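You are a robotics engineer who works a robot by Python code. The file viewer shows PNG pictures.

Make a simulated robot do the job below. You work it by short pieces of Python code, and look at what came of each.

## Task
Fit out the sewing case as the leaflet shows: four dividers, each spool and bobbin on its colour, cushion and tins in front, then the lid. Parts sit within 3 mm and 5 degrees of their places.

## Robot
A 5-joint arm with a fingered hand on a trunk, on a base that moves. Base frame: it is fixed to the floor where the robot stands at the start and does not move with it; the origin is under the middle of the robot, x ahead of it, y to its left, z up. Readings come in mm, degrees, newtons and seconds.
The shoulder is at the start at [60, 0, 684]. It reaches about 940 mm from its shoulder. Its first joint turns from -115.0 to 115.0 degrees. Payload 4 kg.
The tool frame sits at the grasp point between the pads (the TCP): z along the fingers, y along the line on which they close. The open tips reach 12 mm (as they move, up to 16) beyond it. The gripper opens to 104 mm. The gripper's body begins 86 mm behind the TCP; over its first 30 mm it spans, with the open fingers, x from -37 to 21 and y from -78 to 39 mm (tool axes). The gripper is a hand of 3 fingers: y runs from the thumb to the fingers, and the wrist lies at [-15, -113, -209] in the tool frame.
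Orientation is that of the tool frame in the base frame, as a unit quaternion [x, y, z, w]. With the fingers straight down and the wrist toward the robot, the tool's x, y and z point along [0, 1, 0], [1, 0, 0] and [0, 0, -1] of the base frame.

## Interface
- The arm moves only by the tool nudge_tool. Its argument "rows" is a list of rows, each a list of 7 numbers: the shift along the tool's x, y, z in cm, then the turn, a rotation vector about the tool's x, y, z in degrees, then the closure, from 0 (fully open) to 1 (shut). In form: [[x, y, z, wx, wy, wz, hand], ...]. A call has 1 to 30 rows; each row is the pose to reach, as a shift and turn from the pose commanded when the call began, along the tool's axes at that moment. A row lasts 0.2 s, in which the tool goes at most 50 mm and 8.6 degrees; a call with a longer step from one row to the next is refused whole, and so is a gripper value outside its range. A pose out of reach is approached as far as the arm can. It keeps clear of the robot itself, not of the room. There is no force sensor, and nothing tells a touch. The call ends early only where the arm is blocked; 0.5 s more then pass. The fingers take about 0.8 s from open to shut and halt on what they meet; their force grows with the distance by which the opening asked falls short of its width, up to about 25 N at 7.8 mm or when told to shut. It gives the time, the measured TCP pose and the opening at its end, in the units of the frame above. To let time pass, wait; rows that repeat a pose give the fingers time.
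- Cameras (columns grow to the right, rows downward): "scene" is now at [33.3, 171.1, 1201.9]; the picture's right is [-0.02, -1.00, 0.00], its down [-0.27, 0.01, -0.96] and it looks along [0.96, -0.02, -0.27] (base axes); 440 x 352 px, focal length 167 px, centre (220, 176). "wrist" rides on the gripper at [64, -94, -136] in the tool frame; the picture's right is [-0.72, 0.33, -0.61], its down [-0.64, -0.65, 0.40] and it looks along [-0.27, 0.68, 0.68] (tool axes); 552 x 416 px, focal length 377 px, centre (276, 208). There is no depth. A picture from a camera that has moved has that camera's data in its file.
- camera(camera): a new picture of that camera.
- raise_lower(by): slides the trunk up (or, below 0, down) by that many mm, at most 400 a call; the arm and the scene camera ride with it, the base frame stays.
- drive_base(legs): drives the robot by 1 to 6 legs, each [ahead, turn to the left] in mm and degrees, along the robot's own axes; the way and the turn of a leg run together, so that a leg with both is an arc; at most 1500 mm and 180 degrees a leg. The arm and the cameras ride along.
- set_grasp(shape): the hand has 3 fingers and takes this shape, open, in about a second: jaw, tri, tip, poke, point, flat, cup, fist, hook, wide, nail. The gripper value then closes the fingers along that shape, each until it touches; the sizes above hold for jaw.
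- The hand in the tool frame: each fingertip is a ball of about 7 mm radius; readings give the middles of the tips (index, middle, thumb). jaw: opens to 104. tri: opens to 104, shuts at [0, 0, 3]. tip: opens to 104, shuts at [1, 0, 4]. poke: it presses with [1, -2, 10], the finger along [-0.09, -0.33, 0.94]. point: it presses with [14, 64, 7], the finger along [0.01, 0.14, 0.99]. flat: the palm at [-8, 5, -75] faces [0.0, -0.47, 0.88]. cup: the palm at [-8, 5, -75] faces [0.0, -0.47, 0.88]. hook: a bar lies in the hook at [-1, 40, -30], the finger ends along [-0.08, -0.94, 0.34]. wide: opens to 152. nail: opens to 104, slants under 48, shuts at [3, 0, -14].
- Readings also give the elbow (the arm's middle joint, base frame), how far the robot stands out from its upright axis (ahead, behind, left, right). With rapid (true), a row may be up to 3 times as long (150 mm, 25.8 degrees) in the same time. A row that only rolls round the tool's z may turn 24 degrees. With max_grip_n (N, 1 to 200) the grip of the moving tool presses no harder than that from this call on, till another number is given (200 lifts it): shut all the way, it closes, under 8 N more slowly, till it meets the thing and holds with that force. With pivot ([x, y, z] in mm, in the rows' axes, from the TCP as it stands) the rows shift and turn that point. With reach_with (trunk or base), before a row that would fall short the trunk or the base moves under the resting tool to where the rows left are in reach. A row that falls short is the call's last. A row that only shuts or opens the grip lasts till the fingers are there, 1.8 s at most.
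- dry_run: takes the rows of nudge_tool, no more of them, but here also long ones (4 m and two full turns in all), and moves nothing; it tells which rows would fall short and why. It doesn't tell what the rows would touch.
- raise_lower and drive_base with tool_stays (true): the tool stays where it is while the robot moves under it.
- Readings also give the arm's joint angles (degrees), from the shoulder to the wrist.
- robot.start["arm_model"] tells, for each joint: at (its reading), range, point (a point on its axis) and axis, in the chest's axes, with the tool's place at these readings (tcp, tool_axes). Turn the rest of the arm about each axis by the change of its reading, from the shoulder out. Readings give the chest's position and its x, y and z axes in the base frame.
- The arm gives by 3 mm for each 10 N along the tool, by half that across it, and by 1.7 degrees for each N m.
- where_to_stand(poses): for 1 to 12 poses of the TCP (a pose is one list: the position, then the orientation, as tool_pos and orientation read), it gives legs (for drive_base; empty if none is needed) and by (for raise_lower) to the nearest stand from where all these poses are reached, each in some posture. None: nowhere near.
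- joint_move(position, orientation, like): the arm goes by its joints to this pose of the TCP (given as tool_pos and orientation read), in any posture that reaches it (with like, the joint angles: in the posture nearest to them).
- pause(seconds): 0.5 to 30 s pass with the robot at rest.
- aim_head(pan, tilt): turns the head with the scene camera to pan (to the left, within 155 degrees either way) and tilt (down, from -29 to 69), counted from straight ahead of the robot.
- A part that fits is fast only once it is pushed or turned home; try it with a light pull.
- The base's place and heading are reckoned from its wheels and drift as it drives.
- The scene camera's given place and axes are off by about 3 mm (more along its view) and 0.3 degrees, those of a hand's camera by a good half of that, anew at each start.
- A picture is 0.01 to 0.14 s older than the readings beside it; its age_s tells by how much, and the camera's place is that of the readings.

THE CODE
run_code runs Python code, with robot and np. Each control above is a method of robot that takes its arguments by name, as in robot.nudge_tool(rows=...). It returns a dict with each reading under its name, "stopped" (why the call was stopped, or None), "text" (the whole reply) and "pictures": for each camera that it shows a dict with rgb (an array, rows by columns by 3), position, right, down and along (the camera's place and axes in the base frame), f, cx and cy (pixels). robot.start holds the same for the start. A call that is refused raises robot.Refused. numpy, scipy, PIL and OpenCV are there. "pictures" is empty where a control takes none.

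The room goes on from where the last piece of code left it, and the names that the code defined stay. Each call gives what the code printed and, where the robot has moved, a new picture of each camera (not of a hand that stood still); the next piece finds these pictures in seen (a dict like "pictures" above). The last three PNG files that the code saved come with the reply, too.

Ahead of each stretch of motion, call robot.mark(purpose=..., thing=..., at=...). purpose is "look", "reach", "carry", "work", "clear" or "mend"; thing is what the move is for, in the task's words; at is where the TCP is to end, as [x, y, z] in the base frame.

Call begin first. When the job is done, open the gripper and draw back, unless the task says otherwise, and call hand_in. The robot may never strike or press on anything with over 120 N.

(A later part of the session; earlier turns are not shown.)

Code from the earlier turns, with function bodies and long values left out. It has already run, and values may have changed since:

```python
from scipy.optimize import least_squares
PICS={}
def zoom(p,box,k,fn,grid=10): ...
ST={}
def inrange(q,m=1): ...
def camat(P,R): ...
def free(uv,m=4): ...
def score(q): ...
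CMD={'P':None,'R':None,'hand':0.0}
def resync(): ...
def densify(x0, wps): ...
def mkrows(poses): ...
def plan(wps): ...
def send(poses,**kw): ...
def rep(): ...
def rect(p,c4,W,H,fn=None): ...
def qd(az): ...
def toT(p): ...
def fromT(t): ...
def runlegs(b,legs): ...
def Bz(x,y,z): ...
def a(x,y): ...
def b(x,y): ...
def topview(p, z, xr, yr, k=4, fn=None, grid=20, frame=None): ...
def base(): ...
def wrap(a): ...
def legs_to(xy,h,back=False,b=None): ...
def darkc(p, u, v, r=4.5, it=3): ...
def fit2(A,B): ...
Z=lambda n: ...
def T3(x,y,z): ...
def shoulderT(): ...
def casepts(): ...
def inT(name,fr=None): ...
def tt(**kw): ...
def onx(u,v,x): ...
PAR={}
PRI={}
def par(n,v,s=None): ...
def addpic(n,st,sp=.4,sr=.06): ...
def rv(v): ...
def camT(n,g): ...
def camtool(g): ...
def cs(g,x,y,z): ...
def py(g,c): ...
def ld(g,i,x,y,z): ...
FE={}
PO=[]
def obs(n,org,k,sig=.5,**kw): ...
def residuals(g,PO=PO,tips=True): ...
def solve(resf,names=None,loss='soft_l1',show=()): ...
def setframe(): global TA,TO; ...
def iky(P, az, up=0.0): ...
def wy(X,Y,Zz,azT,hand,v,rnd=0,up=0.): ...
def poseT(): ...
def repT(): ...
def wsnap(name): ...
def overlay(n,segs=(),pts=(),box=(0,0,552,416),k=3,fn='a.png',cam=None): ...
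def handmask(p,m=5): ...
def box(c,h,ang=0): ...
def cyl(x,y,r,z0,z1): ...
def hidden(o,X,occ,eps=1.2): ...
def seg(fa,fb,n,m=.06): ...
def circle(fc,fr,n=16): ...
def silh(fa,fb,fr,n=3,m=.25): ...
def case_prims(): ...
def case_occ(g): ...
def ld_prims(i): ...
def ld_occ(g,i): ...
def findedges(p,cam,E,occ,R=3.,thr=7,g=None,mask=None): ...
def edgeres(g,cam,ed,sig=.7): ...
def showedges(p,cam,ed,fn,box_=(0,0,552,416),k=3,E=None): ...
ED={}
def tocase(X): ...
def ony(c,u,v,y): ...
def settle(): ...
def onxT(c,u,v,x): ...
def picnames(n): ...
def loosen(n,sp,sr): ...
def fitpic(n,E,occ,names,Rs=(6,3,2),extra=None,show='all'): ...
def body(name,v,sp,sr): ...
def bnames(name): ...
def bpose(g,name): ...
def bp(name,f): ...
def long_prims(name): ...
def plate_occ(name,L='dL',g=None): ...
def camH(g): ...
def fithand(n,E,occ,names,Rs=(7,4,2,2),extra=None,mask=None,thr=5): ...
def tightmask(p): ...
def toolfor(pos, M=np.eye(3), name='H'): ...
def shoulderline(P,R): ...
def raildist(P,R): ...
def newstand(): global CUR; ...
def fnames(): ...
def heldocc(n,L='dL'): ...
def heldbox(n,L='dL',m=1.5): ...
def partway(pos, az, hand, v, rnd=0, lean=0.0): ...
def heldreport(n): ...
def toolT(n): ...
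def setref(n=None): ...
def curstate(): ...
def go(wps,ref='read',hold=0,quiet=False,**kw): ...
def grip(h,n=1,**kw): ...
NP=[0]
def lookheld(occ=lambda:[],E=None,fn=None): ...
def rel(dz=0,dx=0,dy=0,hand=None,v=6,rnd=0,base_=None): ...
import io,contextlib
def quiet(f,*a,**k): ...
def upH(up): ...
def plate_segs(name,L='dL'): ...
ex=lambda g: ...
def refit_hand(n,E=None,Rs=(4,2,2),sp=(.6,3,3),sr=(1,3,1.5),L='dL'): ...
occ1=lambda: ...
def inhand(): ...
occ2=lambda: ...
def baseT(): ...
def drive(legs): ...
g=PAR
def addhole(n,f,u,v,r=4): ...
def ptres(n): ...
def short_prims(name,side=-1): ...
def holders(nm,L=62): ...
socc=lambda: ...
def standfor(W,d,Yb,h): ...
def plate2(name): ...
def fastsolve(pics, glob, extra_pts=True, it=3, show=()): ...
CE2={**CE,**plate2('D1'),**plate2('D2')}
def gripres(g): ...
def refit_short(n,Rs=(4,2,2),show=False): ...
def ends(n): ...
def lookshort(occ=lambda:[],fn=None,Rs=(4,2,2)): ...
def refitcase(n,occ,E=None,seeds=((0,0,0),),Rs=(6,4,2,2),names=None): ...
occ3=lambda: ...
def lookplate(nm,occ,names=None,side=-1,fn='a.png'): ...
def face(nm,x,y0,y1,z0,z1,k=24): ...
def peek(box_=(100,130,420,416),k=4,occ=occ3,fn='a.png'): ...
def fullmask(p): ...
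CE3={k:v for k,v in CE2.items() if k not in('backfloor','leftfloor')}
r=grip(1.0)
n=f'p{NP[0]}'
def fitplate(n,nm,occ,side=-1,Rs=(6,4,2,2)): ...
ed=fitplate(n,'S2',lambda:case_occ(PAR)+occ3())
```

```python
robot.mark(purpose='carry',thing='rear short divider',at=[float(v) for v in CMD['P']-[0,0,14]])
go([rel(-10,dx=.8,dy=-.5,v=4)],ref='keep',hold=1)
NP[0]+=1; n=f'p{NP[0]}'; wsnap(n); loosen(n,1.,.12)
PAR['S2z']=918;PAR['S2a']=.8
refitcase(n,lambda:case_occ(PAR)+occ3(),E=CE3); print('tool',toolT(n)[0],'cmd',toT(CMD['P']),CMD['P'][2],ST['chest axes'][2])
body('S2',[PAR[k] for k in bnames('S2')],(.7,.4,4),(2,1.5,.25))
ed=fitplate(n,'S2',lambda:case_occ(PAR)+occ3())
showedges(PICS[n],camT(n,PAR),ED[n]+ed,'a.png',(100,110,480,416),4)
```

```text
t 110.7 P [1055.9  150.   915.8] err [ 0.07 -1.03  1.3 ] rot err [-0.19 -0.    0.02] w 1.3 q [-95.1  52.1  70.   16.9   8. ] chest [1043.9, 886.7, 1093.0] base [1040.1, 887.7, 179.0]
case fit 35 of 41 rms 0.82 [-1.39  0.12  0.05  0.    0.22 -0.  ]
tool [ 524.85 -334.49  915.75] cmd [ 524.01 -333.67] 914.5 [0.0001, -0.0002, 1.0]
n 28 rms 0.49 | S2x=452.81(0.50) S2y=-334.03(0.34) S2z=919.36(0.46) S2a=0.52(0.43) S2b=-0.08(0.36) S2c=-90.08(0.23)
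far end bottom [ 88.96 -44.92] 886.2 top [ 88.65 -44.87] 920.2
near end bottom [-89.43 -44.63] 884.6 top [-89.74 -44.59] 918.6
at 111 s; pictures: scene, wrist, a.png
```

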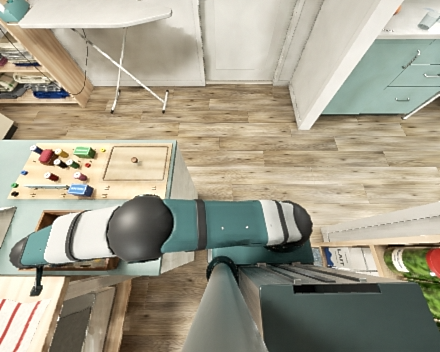

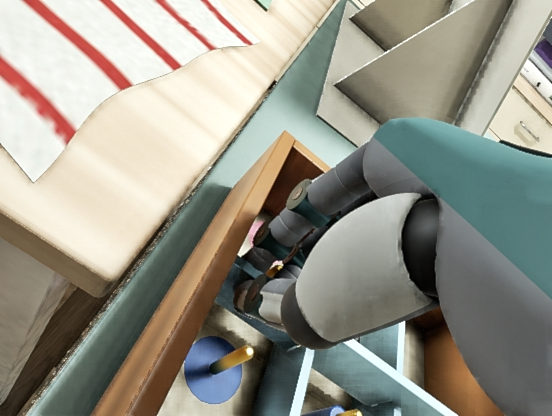

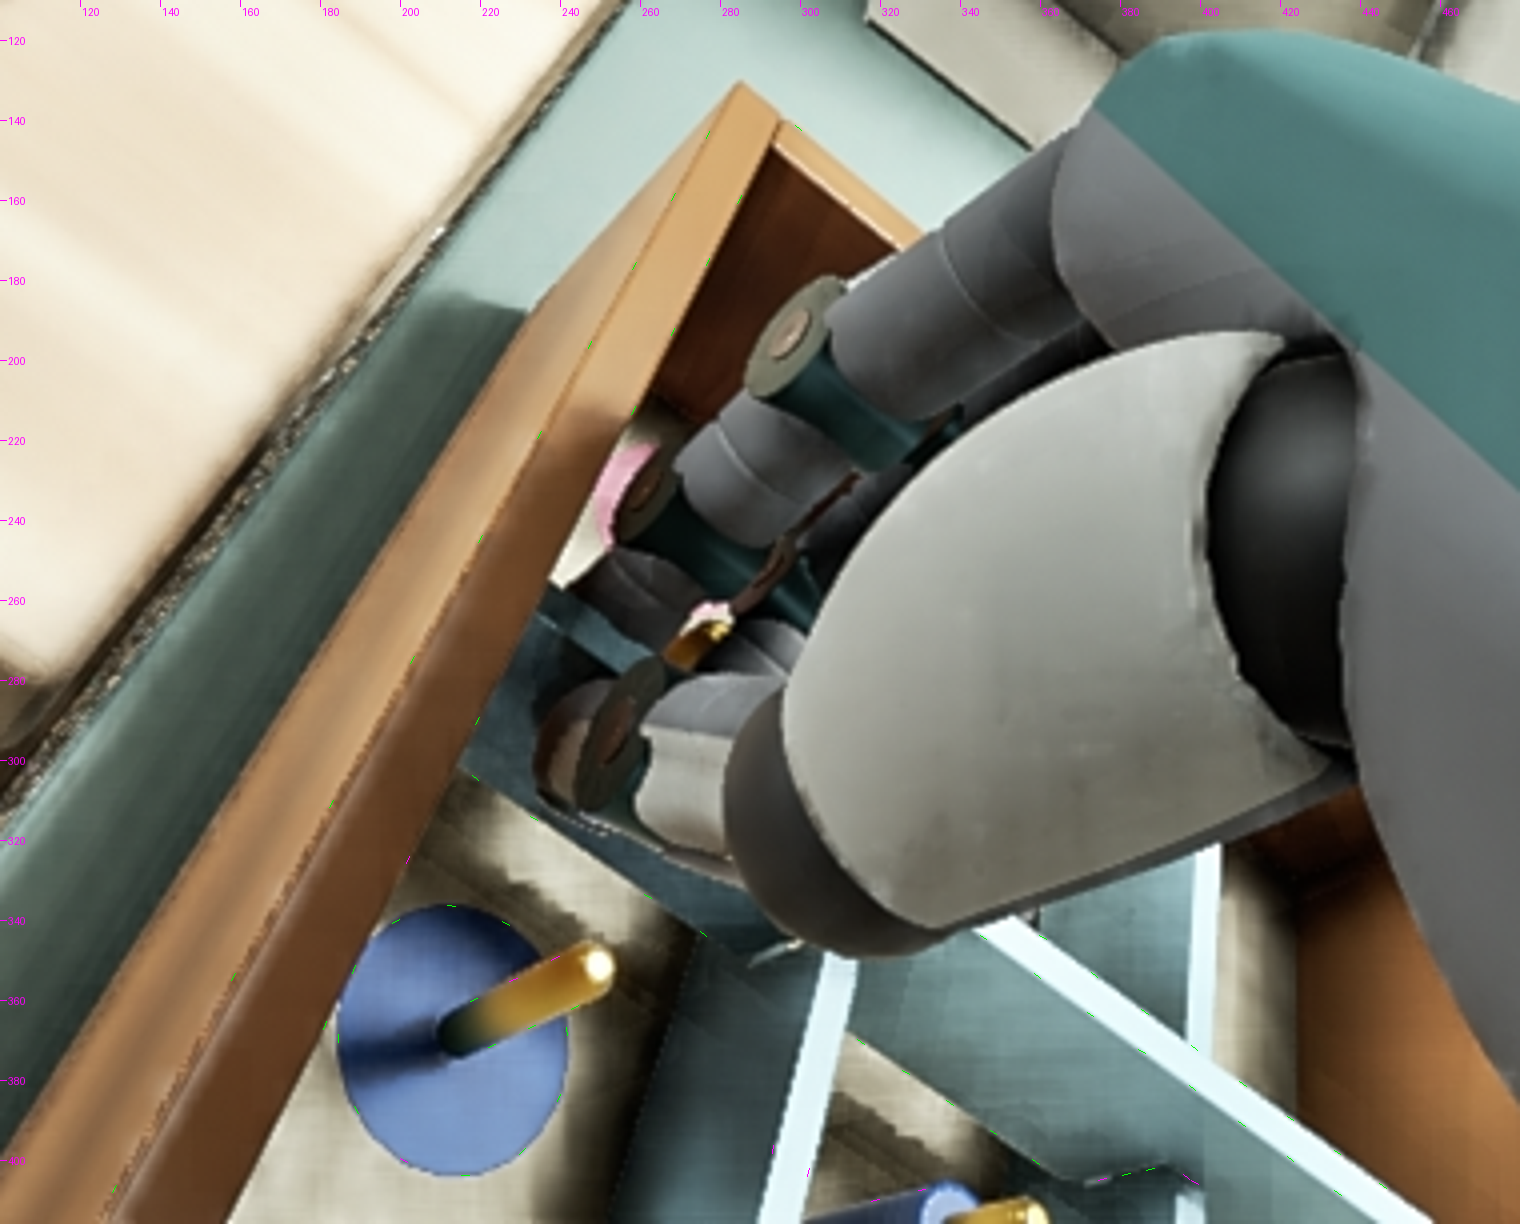

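```python
grip(.89)
robot.mark(purpose='work',thing='rear short divider, pressed home',at=[float(v) for v in T3(*cs(g,-2,-45,912))])
go([rel(22,hand=.89,v=14,rnd=8),wy(*cs(g,-2,-45,945),-90,1.,22,up=2)],ref='keep',hold=1)
NP[0]+=1; n=f'p{NP[0]}'; wsnap(n); loosen(n,1.,.12)
zoom(PICS[n],(0,0,552,416),3,'a.png',20);
```

```text
t 113.7 P [982.6 151.6 946. ] err [-0.59 -1.18  1.  ] rot err [-0.4  -0.01 -0.08] w 0.0 q [-89.7  49.8  68.2  22.7   0.8] chest [1043.9, 886.6, 1092.9] base [1040.1, 887.7, 179.0]
at 114 s; pictures: scene, wrist, a.png
```

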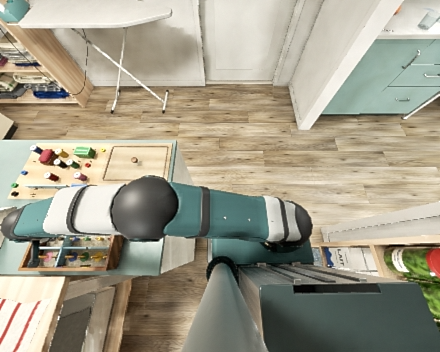

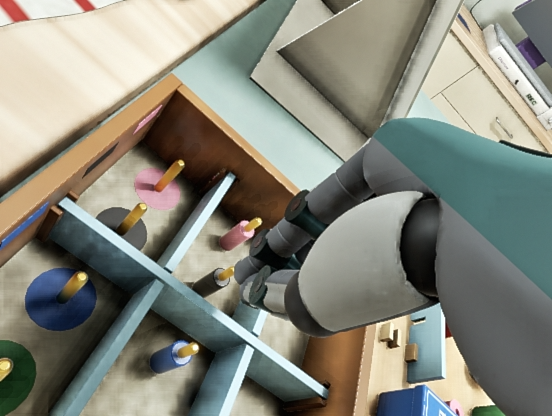

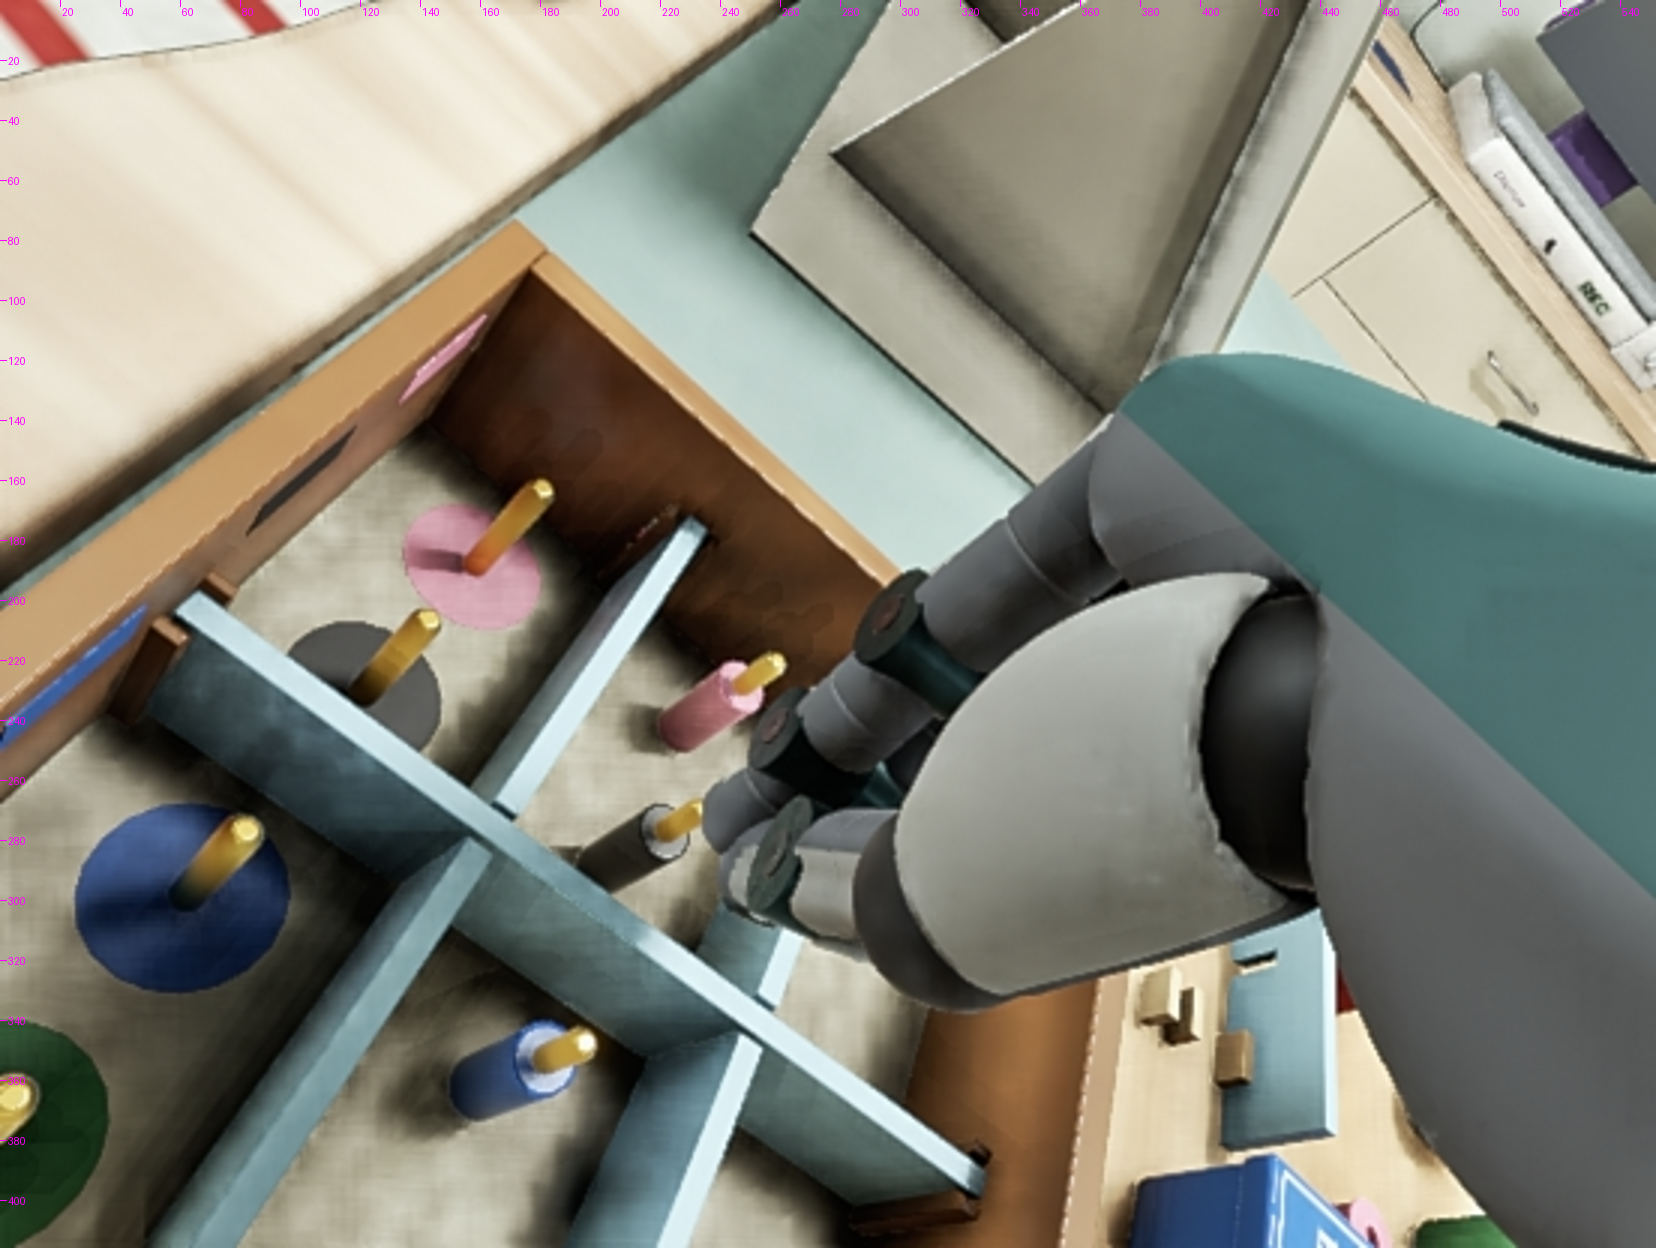

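```python
PAR['S2z']=904.3;PAR['S2a']=0
refitcase(n,lambda:case_occ(PAR)+occ3(),E=CE3,names=picnames(n)+fnames()); setframe(); print([PAR[k] for k in fnames()])
body('S2',[PAR[k] for k in bnames('S2')],(.7,.4,2),(1,1.5,.25))
ed=fitplate(n,'S2',lambda:case_occ(PAR)+occ3(),Rs=(3,2))
robot.mark(purpose='reach',thing='front short divider',at=[float(v) for v in T3(249.8,-501,898)])
go([rel(30,v=25,rnd=15),(T3(451,-225,1035),148,0,.85,42)],ref=n)
b0=baseT(); th_=wrap(-90-b0[2])
s=least_squares(lambda x:runlegs(b0,[[x[0],0],[400*np.radians(th_),th_],[x[1],0]])[:2]-(-400,-456),[450,450]); print(s.x,th_)
drive([[s.x[0],0],[400*np.radians(th_),th_+.8],[s.x[1],0]]); repT()
wU=wsnap('wU')
def marks(n,fs,fn='a.png'):
    c=camT(n,PAR); overlay(n,[],[FE[f](PAR) for f in FE if f[:2] in fs and (FE[f](PAR)-c['position'])@c['along']>30],fn=fn)
marks('wU',('FR','BR','sp','bo'))
```

```text
case fit 136 of 175 rms 0.90 [ 0.01  0.   -0.28 -0.1   0.26 -0.  ]
[541.6809190702853, 501.29007446269037, -1.8569588933873804]
n 61 rms 0.3 | S2x=453.29(0.22) S2y=-334.38(0.24) S2z=903.54(0.42) S2a=-0.25(0.35) S2b=-0.11(0.23) S2c=-89.95(0.19)
far end bottom [ 89.   -45.09] 869.2 top [ 89.14 -45.02] 903.2
near end bottom [-89.4 -45.2] 869.9 top [-89.26 -45.13] 903.9
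t 115.6 P [ 985.4  261.3 1036.6] err [ 0.25 -0.49  1.6 ] rot err [ 0.26 -0.17 -0.23] w 13.2 q [-89.7  28.7  86.6  33.    0.4] chest [1043.8, 886.5, 1092.9] base [1040.1, 887.7, 179.0]
[491.67 451.05] 89.1430411066126
plan [-390.16 -457.93  -89.2 ]
None t 124.8 base T [-419.95 -455.34  -92.34]
  T: [ 204.84 -534.43 1034.4 ] closing az -2.68 up -5.27 tilt 0.03 w 13.2
at 125 s; pictures: scene, wrist, a.png
```

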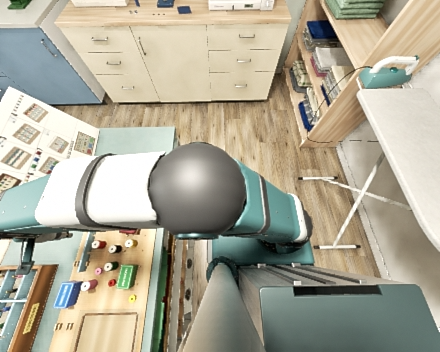

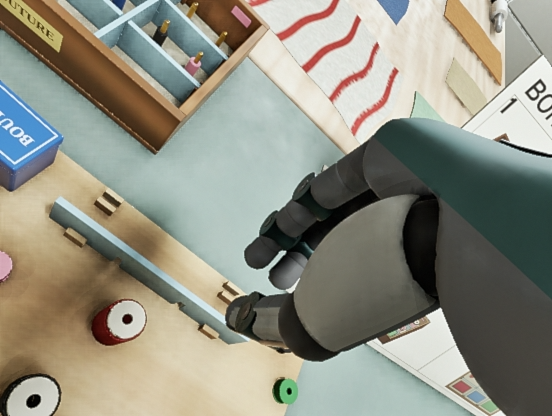

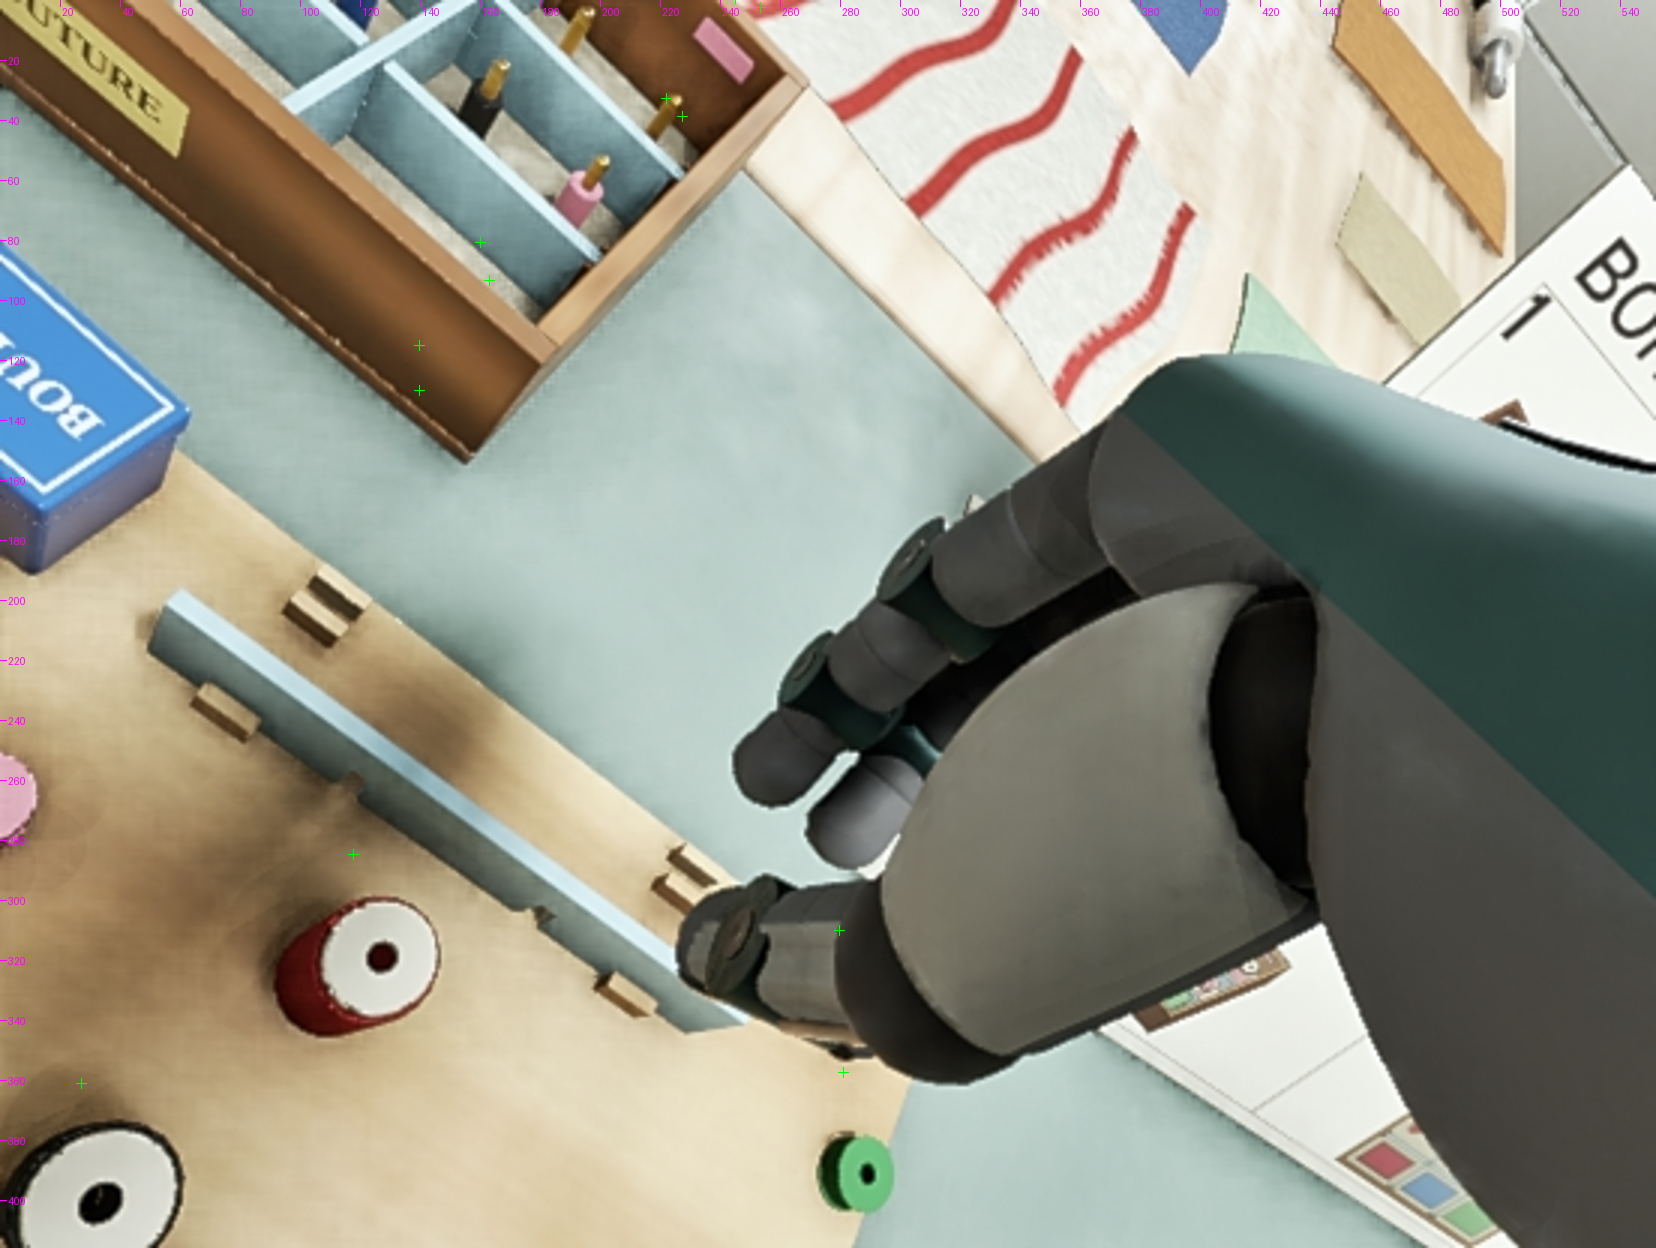

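```python
import inspect
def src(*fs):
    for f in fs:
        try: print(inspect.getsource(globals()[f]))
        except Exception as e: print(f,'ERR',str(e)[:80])
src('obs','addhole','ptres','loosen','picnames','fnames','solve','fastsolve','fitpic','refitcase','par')
```

```text
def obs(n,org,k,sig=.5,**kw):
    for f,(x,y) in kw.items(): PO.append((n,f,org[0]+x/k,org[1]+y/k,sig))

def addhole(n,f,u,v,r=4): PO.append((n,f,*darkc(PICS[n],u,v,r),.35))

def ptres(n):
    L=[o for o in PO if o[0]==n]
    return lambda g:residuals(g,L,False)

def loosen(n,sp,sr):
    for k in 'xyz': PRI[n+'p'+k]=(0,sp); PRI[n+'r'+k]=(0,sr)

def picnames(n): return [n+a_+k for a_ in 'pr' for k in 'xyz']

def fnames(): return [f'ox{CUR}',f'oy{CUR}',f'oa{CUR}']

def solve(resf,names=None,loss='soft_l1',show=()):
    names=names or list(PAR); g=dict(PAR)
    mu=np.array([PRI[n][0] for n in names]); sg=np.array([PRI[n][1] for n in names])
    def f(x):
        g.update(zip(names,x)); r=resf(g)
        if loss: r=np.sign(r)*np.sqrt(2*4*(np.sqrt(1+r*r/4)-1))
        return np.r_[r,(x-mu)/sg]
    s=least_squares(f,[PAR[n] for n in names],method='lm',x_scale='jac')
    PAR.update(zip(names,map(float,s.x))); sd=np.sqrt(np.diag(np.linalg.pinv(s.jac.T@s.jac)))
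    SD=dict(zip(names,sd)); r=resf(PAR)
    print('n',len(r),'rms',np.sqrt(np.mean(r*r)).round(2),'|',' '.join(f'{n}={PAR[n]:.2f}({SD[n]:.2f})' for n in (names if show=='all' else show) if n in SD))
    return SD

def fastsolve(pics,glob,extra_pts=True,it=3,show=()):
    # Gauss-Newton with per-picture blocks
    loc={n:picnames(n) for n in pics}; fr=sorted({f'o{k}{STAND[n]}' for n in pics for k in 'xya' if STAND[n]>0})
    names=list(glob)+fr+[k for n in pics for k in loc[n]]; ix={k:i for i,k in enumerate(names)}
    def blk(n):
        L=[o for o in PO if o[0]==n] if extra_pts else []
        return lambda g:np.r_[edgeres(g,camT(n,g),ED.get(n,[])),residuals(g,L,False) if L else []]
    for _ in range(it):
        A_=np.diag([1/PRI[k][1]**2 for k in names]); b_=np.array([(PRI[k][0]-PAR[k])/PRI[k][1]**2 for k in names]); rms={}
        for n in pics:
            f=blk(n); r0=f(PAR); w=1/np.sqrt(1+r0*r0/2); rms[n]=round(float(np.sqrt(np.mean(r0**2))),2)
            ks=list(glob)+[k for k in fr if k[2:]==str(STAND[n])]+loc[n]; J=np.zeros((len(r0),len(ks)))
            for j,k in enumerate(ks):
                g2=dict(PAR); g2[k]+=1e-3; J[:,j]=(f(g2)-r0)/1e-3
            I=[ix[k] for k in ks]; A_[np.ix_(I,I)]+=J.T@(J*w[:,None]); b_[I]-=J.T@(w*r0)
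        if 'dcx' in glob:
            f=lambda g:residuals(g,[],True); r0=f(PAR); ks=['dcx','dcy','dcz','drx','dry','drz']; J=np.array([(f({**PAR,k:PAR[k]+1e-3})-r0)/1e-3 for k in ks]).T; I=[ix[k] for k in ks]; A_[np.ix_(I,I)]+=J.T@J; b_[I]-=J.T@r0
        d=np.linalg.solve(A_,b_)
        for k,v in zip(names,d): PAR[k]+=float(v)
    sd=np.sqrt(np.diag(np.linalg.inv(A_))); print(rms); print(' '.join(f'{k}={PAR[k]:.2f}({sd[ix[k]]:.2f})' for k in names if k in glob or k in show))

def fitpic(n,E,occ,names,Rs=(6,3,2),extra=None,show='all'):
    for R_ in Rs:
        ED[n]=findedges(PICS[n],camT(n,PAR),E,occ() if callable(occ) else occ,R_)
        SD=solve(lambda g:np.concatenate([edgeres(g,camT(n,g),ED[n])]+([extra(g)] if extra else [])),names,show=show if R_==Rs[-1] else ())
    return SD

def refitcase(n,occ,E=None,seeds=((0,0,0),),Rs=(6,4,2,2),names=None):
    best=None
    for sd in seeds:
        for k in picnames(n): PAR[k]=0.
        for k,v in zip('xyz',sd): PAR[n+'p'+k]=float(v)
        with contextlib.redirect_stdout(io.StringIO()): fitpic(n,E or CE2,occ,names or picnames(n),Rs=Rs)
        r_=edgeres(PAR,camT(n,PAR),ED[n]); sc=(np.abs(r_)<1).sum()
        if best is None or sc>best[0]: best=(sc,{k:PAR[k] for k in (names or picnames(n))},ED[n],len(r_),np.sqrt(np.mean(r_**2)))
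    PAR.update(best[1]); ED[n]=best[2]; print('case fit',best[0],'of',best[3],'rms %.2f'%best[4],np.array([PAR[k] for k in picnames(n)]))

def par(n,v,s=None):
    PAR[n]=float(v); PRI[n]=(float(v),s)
at 125 s; pictures: none, as the robot has not moved
```

```python
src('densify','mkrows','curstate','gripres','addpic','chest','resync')
obs('wU',(0,0),3,1.,FRto=(540,369),FRbo=(467,463),BRto=(807,87))
addhole('wU','sp_red',382/3,957/3,5); addhole('wU','sp_black',100/3,1203/3,7); addhole('wU','bo_green',868/3,1173/3,3)
loosen('wU',.8,.1); solve(ptres('wU'),fnames(),show='all'); print(ptres('wU')(PAR).round(1))
print(list(CE2.keys())); print([k for k in CE3 if k not in CE2])
marks('wU',('sp','bo','FR','BR','FL','BL','st','bt'))
```

```text
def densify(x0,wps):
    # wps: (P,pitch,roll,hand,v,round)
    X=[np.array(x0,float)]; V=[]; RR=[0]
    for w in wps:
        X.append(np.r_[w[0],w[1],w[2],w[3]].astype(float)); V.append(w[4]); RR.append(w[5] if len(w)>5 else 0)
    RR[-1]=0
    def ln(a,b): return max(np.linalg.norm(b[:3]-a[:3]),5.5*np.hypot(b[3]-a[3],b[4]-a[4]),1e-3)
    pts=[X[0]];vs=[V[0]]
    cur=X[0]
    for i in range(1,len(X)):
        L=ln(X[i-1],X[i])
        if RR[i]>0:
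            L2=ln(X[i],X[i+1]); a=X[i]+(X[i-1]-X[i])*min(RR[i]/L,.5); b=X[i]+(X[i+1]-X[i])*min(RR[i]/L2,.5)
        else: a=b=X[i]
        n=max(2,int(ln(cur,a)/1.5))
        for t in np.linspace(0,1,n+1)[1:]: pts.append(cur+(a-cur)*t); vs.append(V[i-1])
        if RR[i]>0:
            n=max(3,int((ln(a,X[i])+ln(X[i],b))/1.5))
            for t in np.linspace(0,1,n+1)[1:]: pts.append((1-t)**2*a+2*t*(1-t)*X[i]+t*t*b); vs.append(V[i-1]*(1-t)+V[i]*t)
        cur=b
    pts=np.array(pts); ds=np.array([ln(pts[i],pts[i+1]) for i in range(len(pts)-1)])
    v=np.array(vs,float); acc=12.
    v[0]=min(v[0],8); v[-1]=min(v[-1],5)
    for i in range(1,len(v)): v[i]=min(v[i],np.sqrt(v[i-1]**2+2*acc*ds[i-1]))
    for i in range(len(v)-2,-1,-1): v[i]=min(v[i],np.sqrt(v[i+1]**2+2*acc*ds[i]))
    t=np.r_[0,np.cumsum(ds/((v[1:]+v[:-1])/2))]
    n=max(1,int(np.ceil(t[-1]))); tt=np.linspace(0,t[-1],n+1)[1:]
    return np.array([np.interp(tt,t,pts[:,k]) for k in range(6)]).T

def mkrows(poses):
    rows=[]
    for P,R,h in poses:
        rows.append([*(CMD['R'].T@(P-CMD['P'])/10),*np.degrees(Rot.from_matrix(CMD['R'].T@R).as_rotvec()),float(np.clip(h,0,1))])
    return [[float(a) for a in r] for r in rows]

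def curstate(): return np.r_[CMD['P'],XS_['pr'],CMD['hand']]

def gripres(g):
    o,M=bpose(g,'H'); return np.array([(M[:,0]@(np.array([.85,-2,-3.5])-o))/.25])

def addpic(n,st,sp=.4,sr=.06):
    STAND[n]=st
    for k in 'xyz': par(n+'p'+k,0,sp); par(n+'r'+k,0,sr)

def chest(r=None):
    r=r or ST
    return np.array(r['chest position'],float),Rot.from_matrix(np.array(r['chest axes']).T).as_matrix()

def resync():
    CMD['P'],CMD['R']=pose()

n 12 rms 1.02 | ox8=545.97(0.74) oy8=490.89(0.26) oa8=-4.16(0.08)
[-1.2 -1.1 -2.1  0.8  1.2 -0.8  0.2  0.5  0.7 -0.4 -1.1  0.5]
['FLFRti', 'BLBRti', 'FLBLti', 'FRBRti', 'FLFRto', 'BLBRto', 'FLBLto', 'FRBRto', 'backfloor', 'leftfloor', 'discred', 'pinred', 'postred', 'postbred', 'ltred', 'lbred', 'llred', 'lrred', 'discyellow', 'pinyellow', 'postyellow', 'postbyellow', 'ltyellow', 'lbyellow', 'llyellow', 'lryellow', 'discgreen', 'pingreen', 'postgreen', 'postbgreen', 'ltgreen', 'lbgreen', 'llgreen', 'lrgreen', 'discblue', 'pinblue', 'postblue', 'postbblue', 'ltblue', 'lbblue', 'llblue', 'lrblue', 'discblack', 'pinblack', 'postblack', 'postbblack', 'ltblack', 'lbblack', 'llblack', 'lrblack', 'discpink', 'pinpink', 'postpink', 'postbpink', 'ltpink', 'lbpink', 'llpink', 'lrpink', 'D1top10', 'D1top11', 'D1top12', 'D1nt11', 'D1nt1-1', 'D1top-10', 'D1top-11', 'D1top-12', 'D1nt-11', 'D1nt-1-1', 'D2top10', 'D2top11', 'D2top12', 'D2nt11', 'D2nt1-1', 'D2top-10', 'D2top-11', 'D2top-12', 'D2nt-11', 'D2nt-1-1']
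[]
at 125 s; pictures: a.png
```

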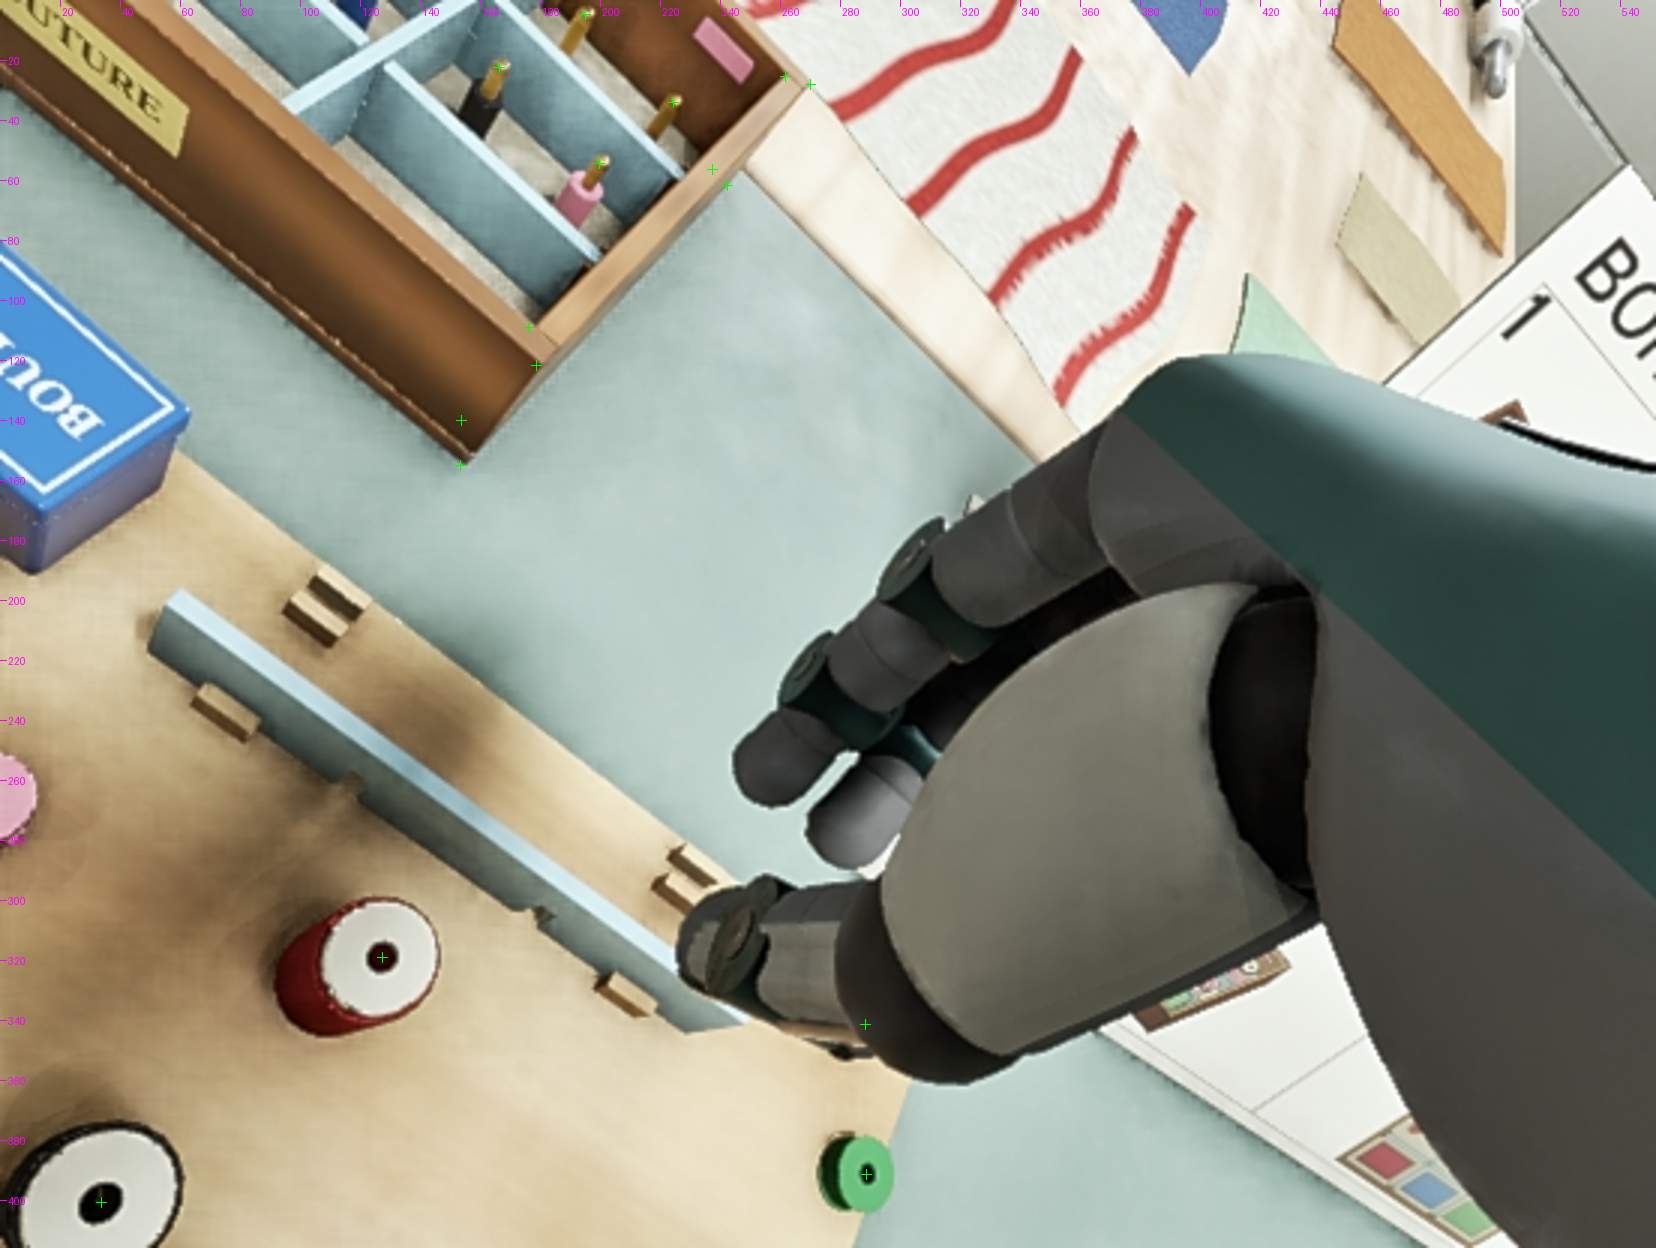

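```python
n='wU'
Etr=short_prims('S1',-1)
Lh=[o for o in PO if o[0]==n and o[1][:2] in('sp','bo')]
for R_ in (4,2,2):
    e1=findedges(PICS[n],camT(n,PAR),Etr,plate_occ('S1','sL')+holders('S1',50),R_,thr=4)
    e2=findedges(PICS[n],camT(n,PAR),CE2,case_occ(PAR)+occ3(),R_)
    solve(lambda g:np.r_[edgeres(g,camT(n,g),e1+e2),residuals(g,Lh,False)],fnames()+picnames(n),show='all')
print(len(edgeres(PAR,camT(n,PAR),e1)),np.sqrt(np.mean(edgeres(PAR,camT(n,PAR),e1)**2)),np.sqrt(np.mean(edgeres(PAR,camT(n,PAR),e2)**2)),residuals(PAR,Lh,False))
ED[n]=e1+e2
showedges(PICS[n],camT(n,PAR),e1+e2,'a.png')
setframe(); print(baseT(),shoulderT()); repT(); print(toolT(n)[0]); print(PAR['cx'],PAR['cy'],PAR['ca'],PRI['cx'])
```

```text
n 185 rms 0.99 | ox8=546.39(1.19) oy8=491.02(0.92) oa8=-4.23(0.10) wUpx=-0.00(0.80) wUpy=0.01(0.80) wUpz=-0.61(0.30) wUrx=-0.04(0.07) wUry=0.02(0.05) wUrz=0.01(0.10)
n 186 rms 0.58 | ox8=546.25(1.19) oy8=491.10(0.92) oa8=-4.23(0.10) wUpx=-0.00(0.80) wUpy=0.01(0.80) wUpz=-0.46(0.30) wUrx=-0.02(0.07) wUry=0.05(0.05) wUrz=0.01(0.10)
n 186 rms 0.58 | ox8=546.24(1.19) oy8=491.10(0.92) oa8=-4.22(0.10) wUpx=-0.00(0.80) wUpy=0.01(0.80) wUpz=-0.47(0.30) wUrx=-0.02(0.07) wUry=0.05(0.05) wUrz=0.01(0.10)
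71 0.471564996585115 0.6375566814208737 [ 0.3   0.32 -0.1  -0.49 -0.65  1.21]
[-406.08 -462.47  -89.98] [-404.04 -526.12]
  T: [ 221.45 -515.69 1034.4 ] closing az -0.32 up -5.27 tilt 0.03 w 13.2
[ 221.57 -515.49 1036.67]
453.3424238623019 -289.30235280238855 0.012157466996689433 (452.0, 50)
at 125 s; pictures: a.png
```

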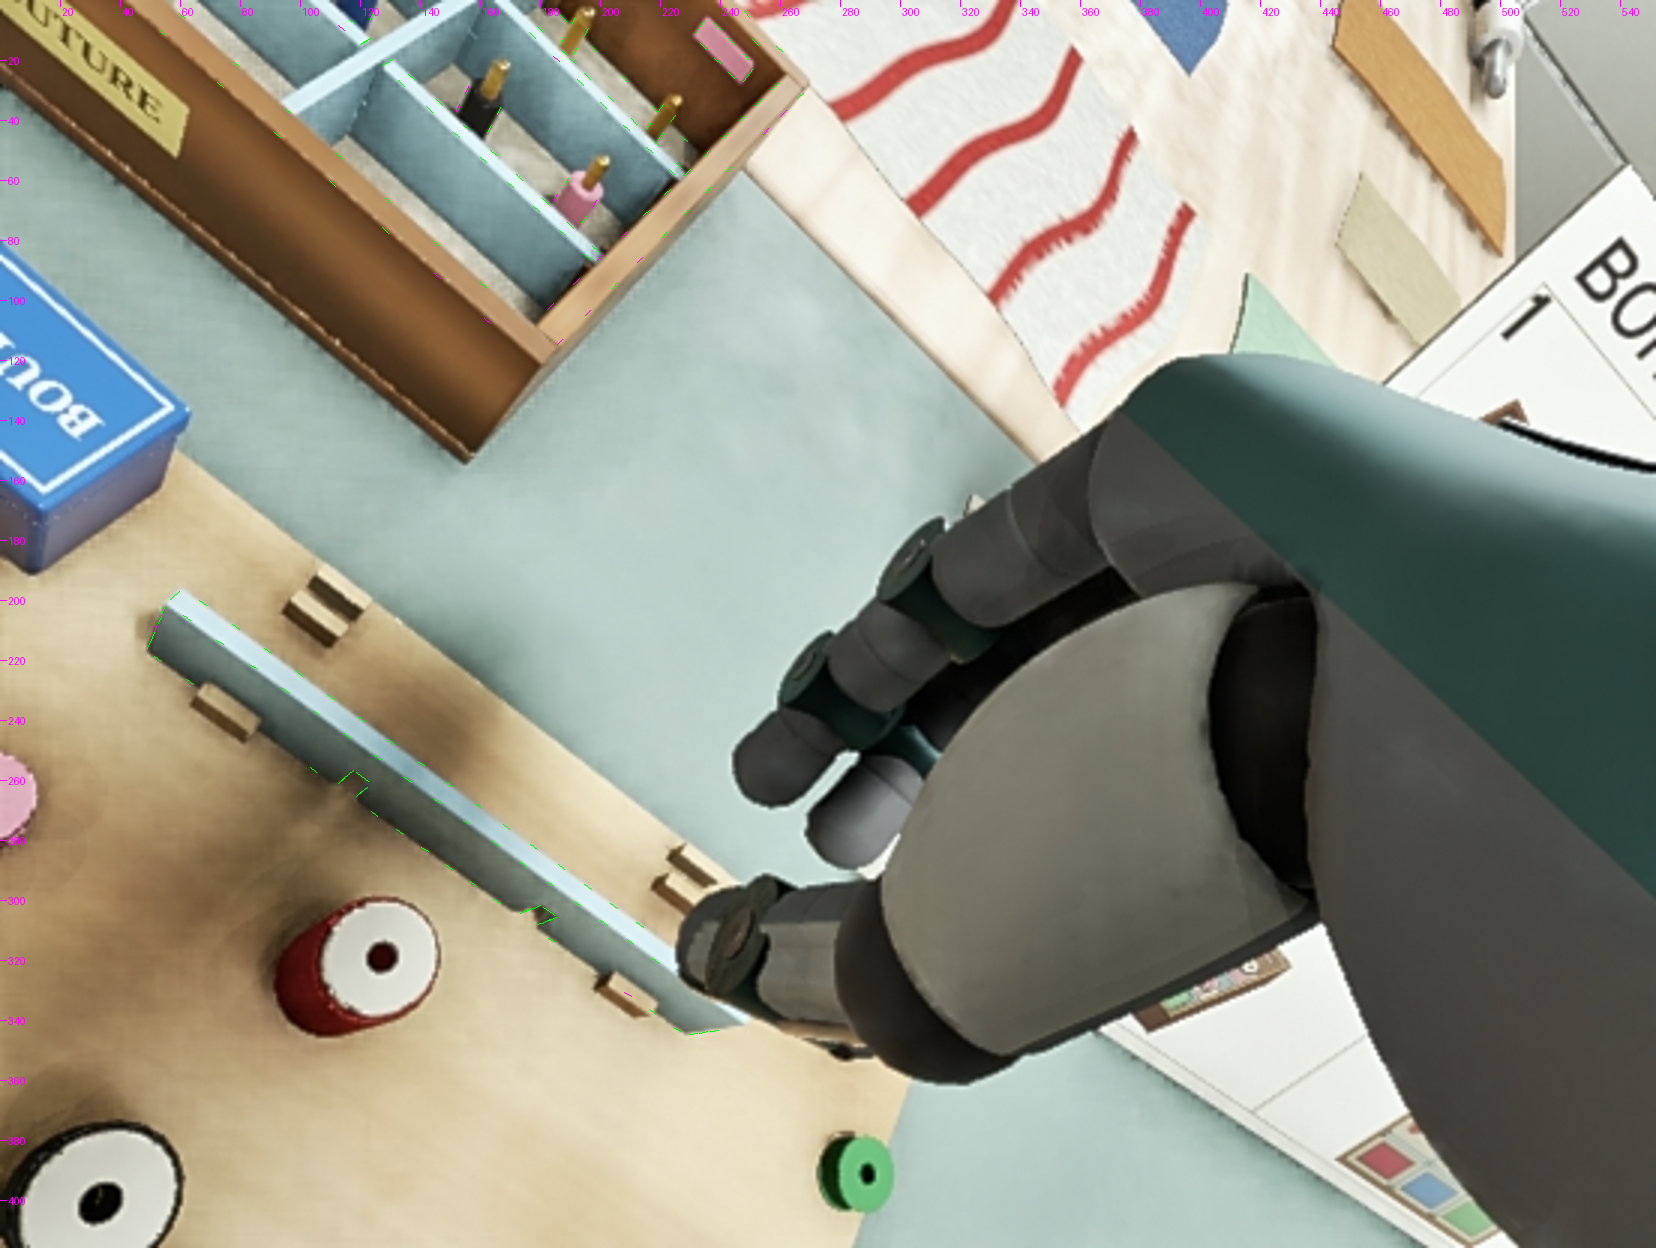

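```python
print({k:round(PAR[k],2) for k in ('dT','dH','dnb','dnd','sN','sL','a','b','zf','zt')})
robot.mark(purpose='reach',thing='front short divider',at=T3(249.6,-519.5,899.5).tolist())
setref(); 
r=go([wy(249.6,-519.5,945,0,.85,30,30,up=3.5),wy(249.6,-519.5,899.5,0,.85,12,0,up=3.5)],hold=1); repT()
wsnap('wV'); loosen('wV',1.,.1)
n='wV'
for R_ in (5,3,2):
    e1=findedges(PICS[n],camT(n,PAR),short_prims('S1',-1),plate_occ('S1','sL')+holders('S1',50)+[cyl(207.9,-495.6,15,868,914)],R_,thr=4,mask=fullmask(PICS[n]))
    e2=findedges(PICS[n],camT(n,PAR),CE2,case_occ(PAR)+occ3(),R_)
    solve(lambda g:edgeres(g,camT(n,g),e1+e2),picnames(n),show='all')
ED[n]=e1+e2; showedges(PICS[n],camT(n,PAR),e1+e2,'a.png'); print(toolT(n))
```

```text
{'dT': 2.6, 'dH': 34.0, 'dnb': 2.8, 'dnd': 17.3, 'sN': 30.0, 'sL': 89.2, 'a': 90.08, 'b': 134.96, 'zf': 870.43, 'zt': 925.46}
t 126.8 P [756.9 -43.8 901.4] err [0.01 1.58 1.9 ] rot err [ 0.13 -0.01 -0.05] w 13.2 q [-89.5  40.6  94.    4.8  -0.8] chest [109.1, 56.1, 1092.9] base [107.2, 59.8, -94.2]
  T: [ 249.49 -517.93  901.4 ] closing az -0.06 up 3.50 tilt -0.44 w 13.2
n 61 rms 1.66 | wVpx=1.05(0.26) wVpy=-1.13(0.30) wVpz=0.93(0.24) wVrx=0.10(0.08) wVry=-0.02(0.09) wVrz=0.02(0.06)
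n 61 rms 1.25 | wVpx=0.78(0.25) wVpy=-1.08(0.30) wVpz=1.20(0.24) wVrx=0.04(0.08) wVry=-0.04(0.09) wVrz=0.06(0.06)
n 61 rms 0.91 | wVpx=0.77(0.25) wVpy=-1.05(0.30) wVpz=1.08(0.23) wVrx=0.02(0.08) wVry=-0.07(0.09) wVrz=0.08(0.06)
(array([ 248.91, -519.09,  901.79]), array([[-0.  ,  1.  ,  0.06],
       [ 1.  ,  0.  , -0.01],
       [-0.01,  0.06, -1.  ]]))
at 127 s; pictures: scene, wrist, a.png
```

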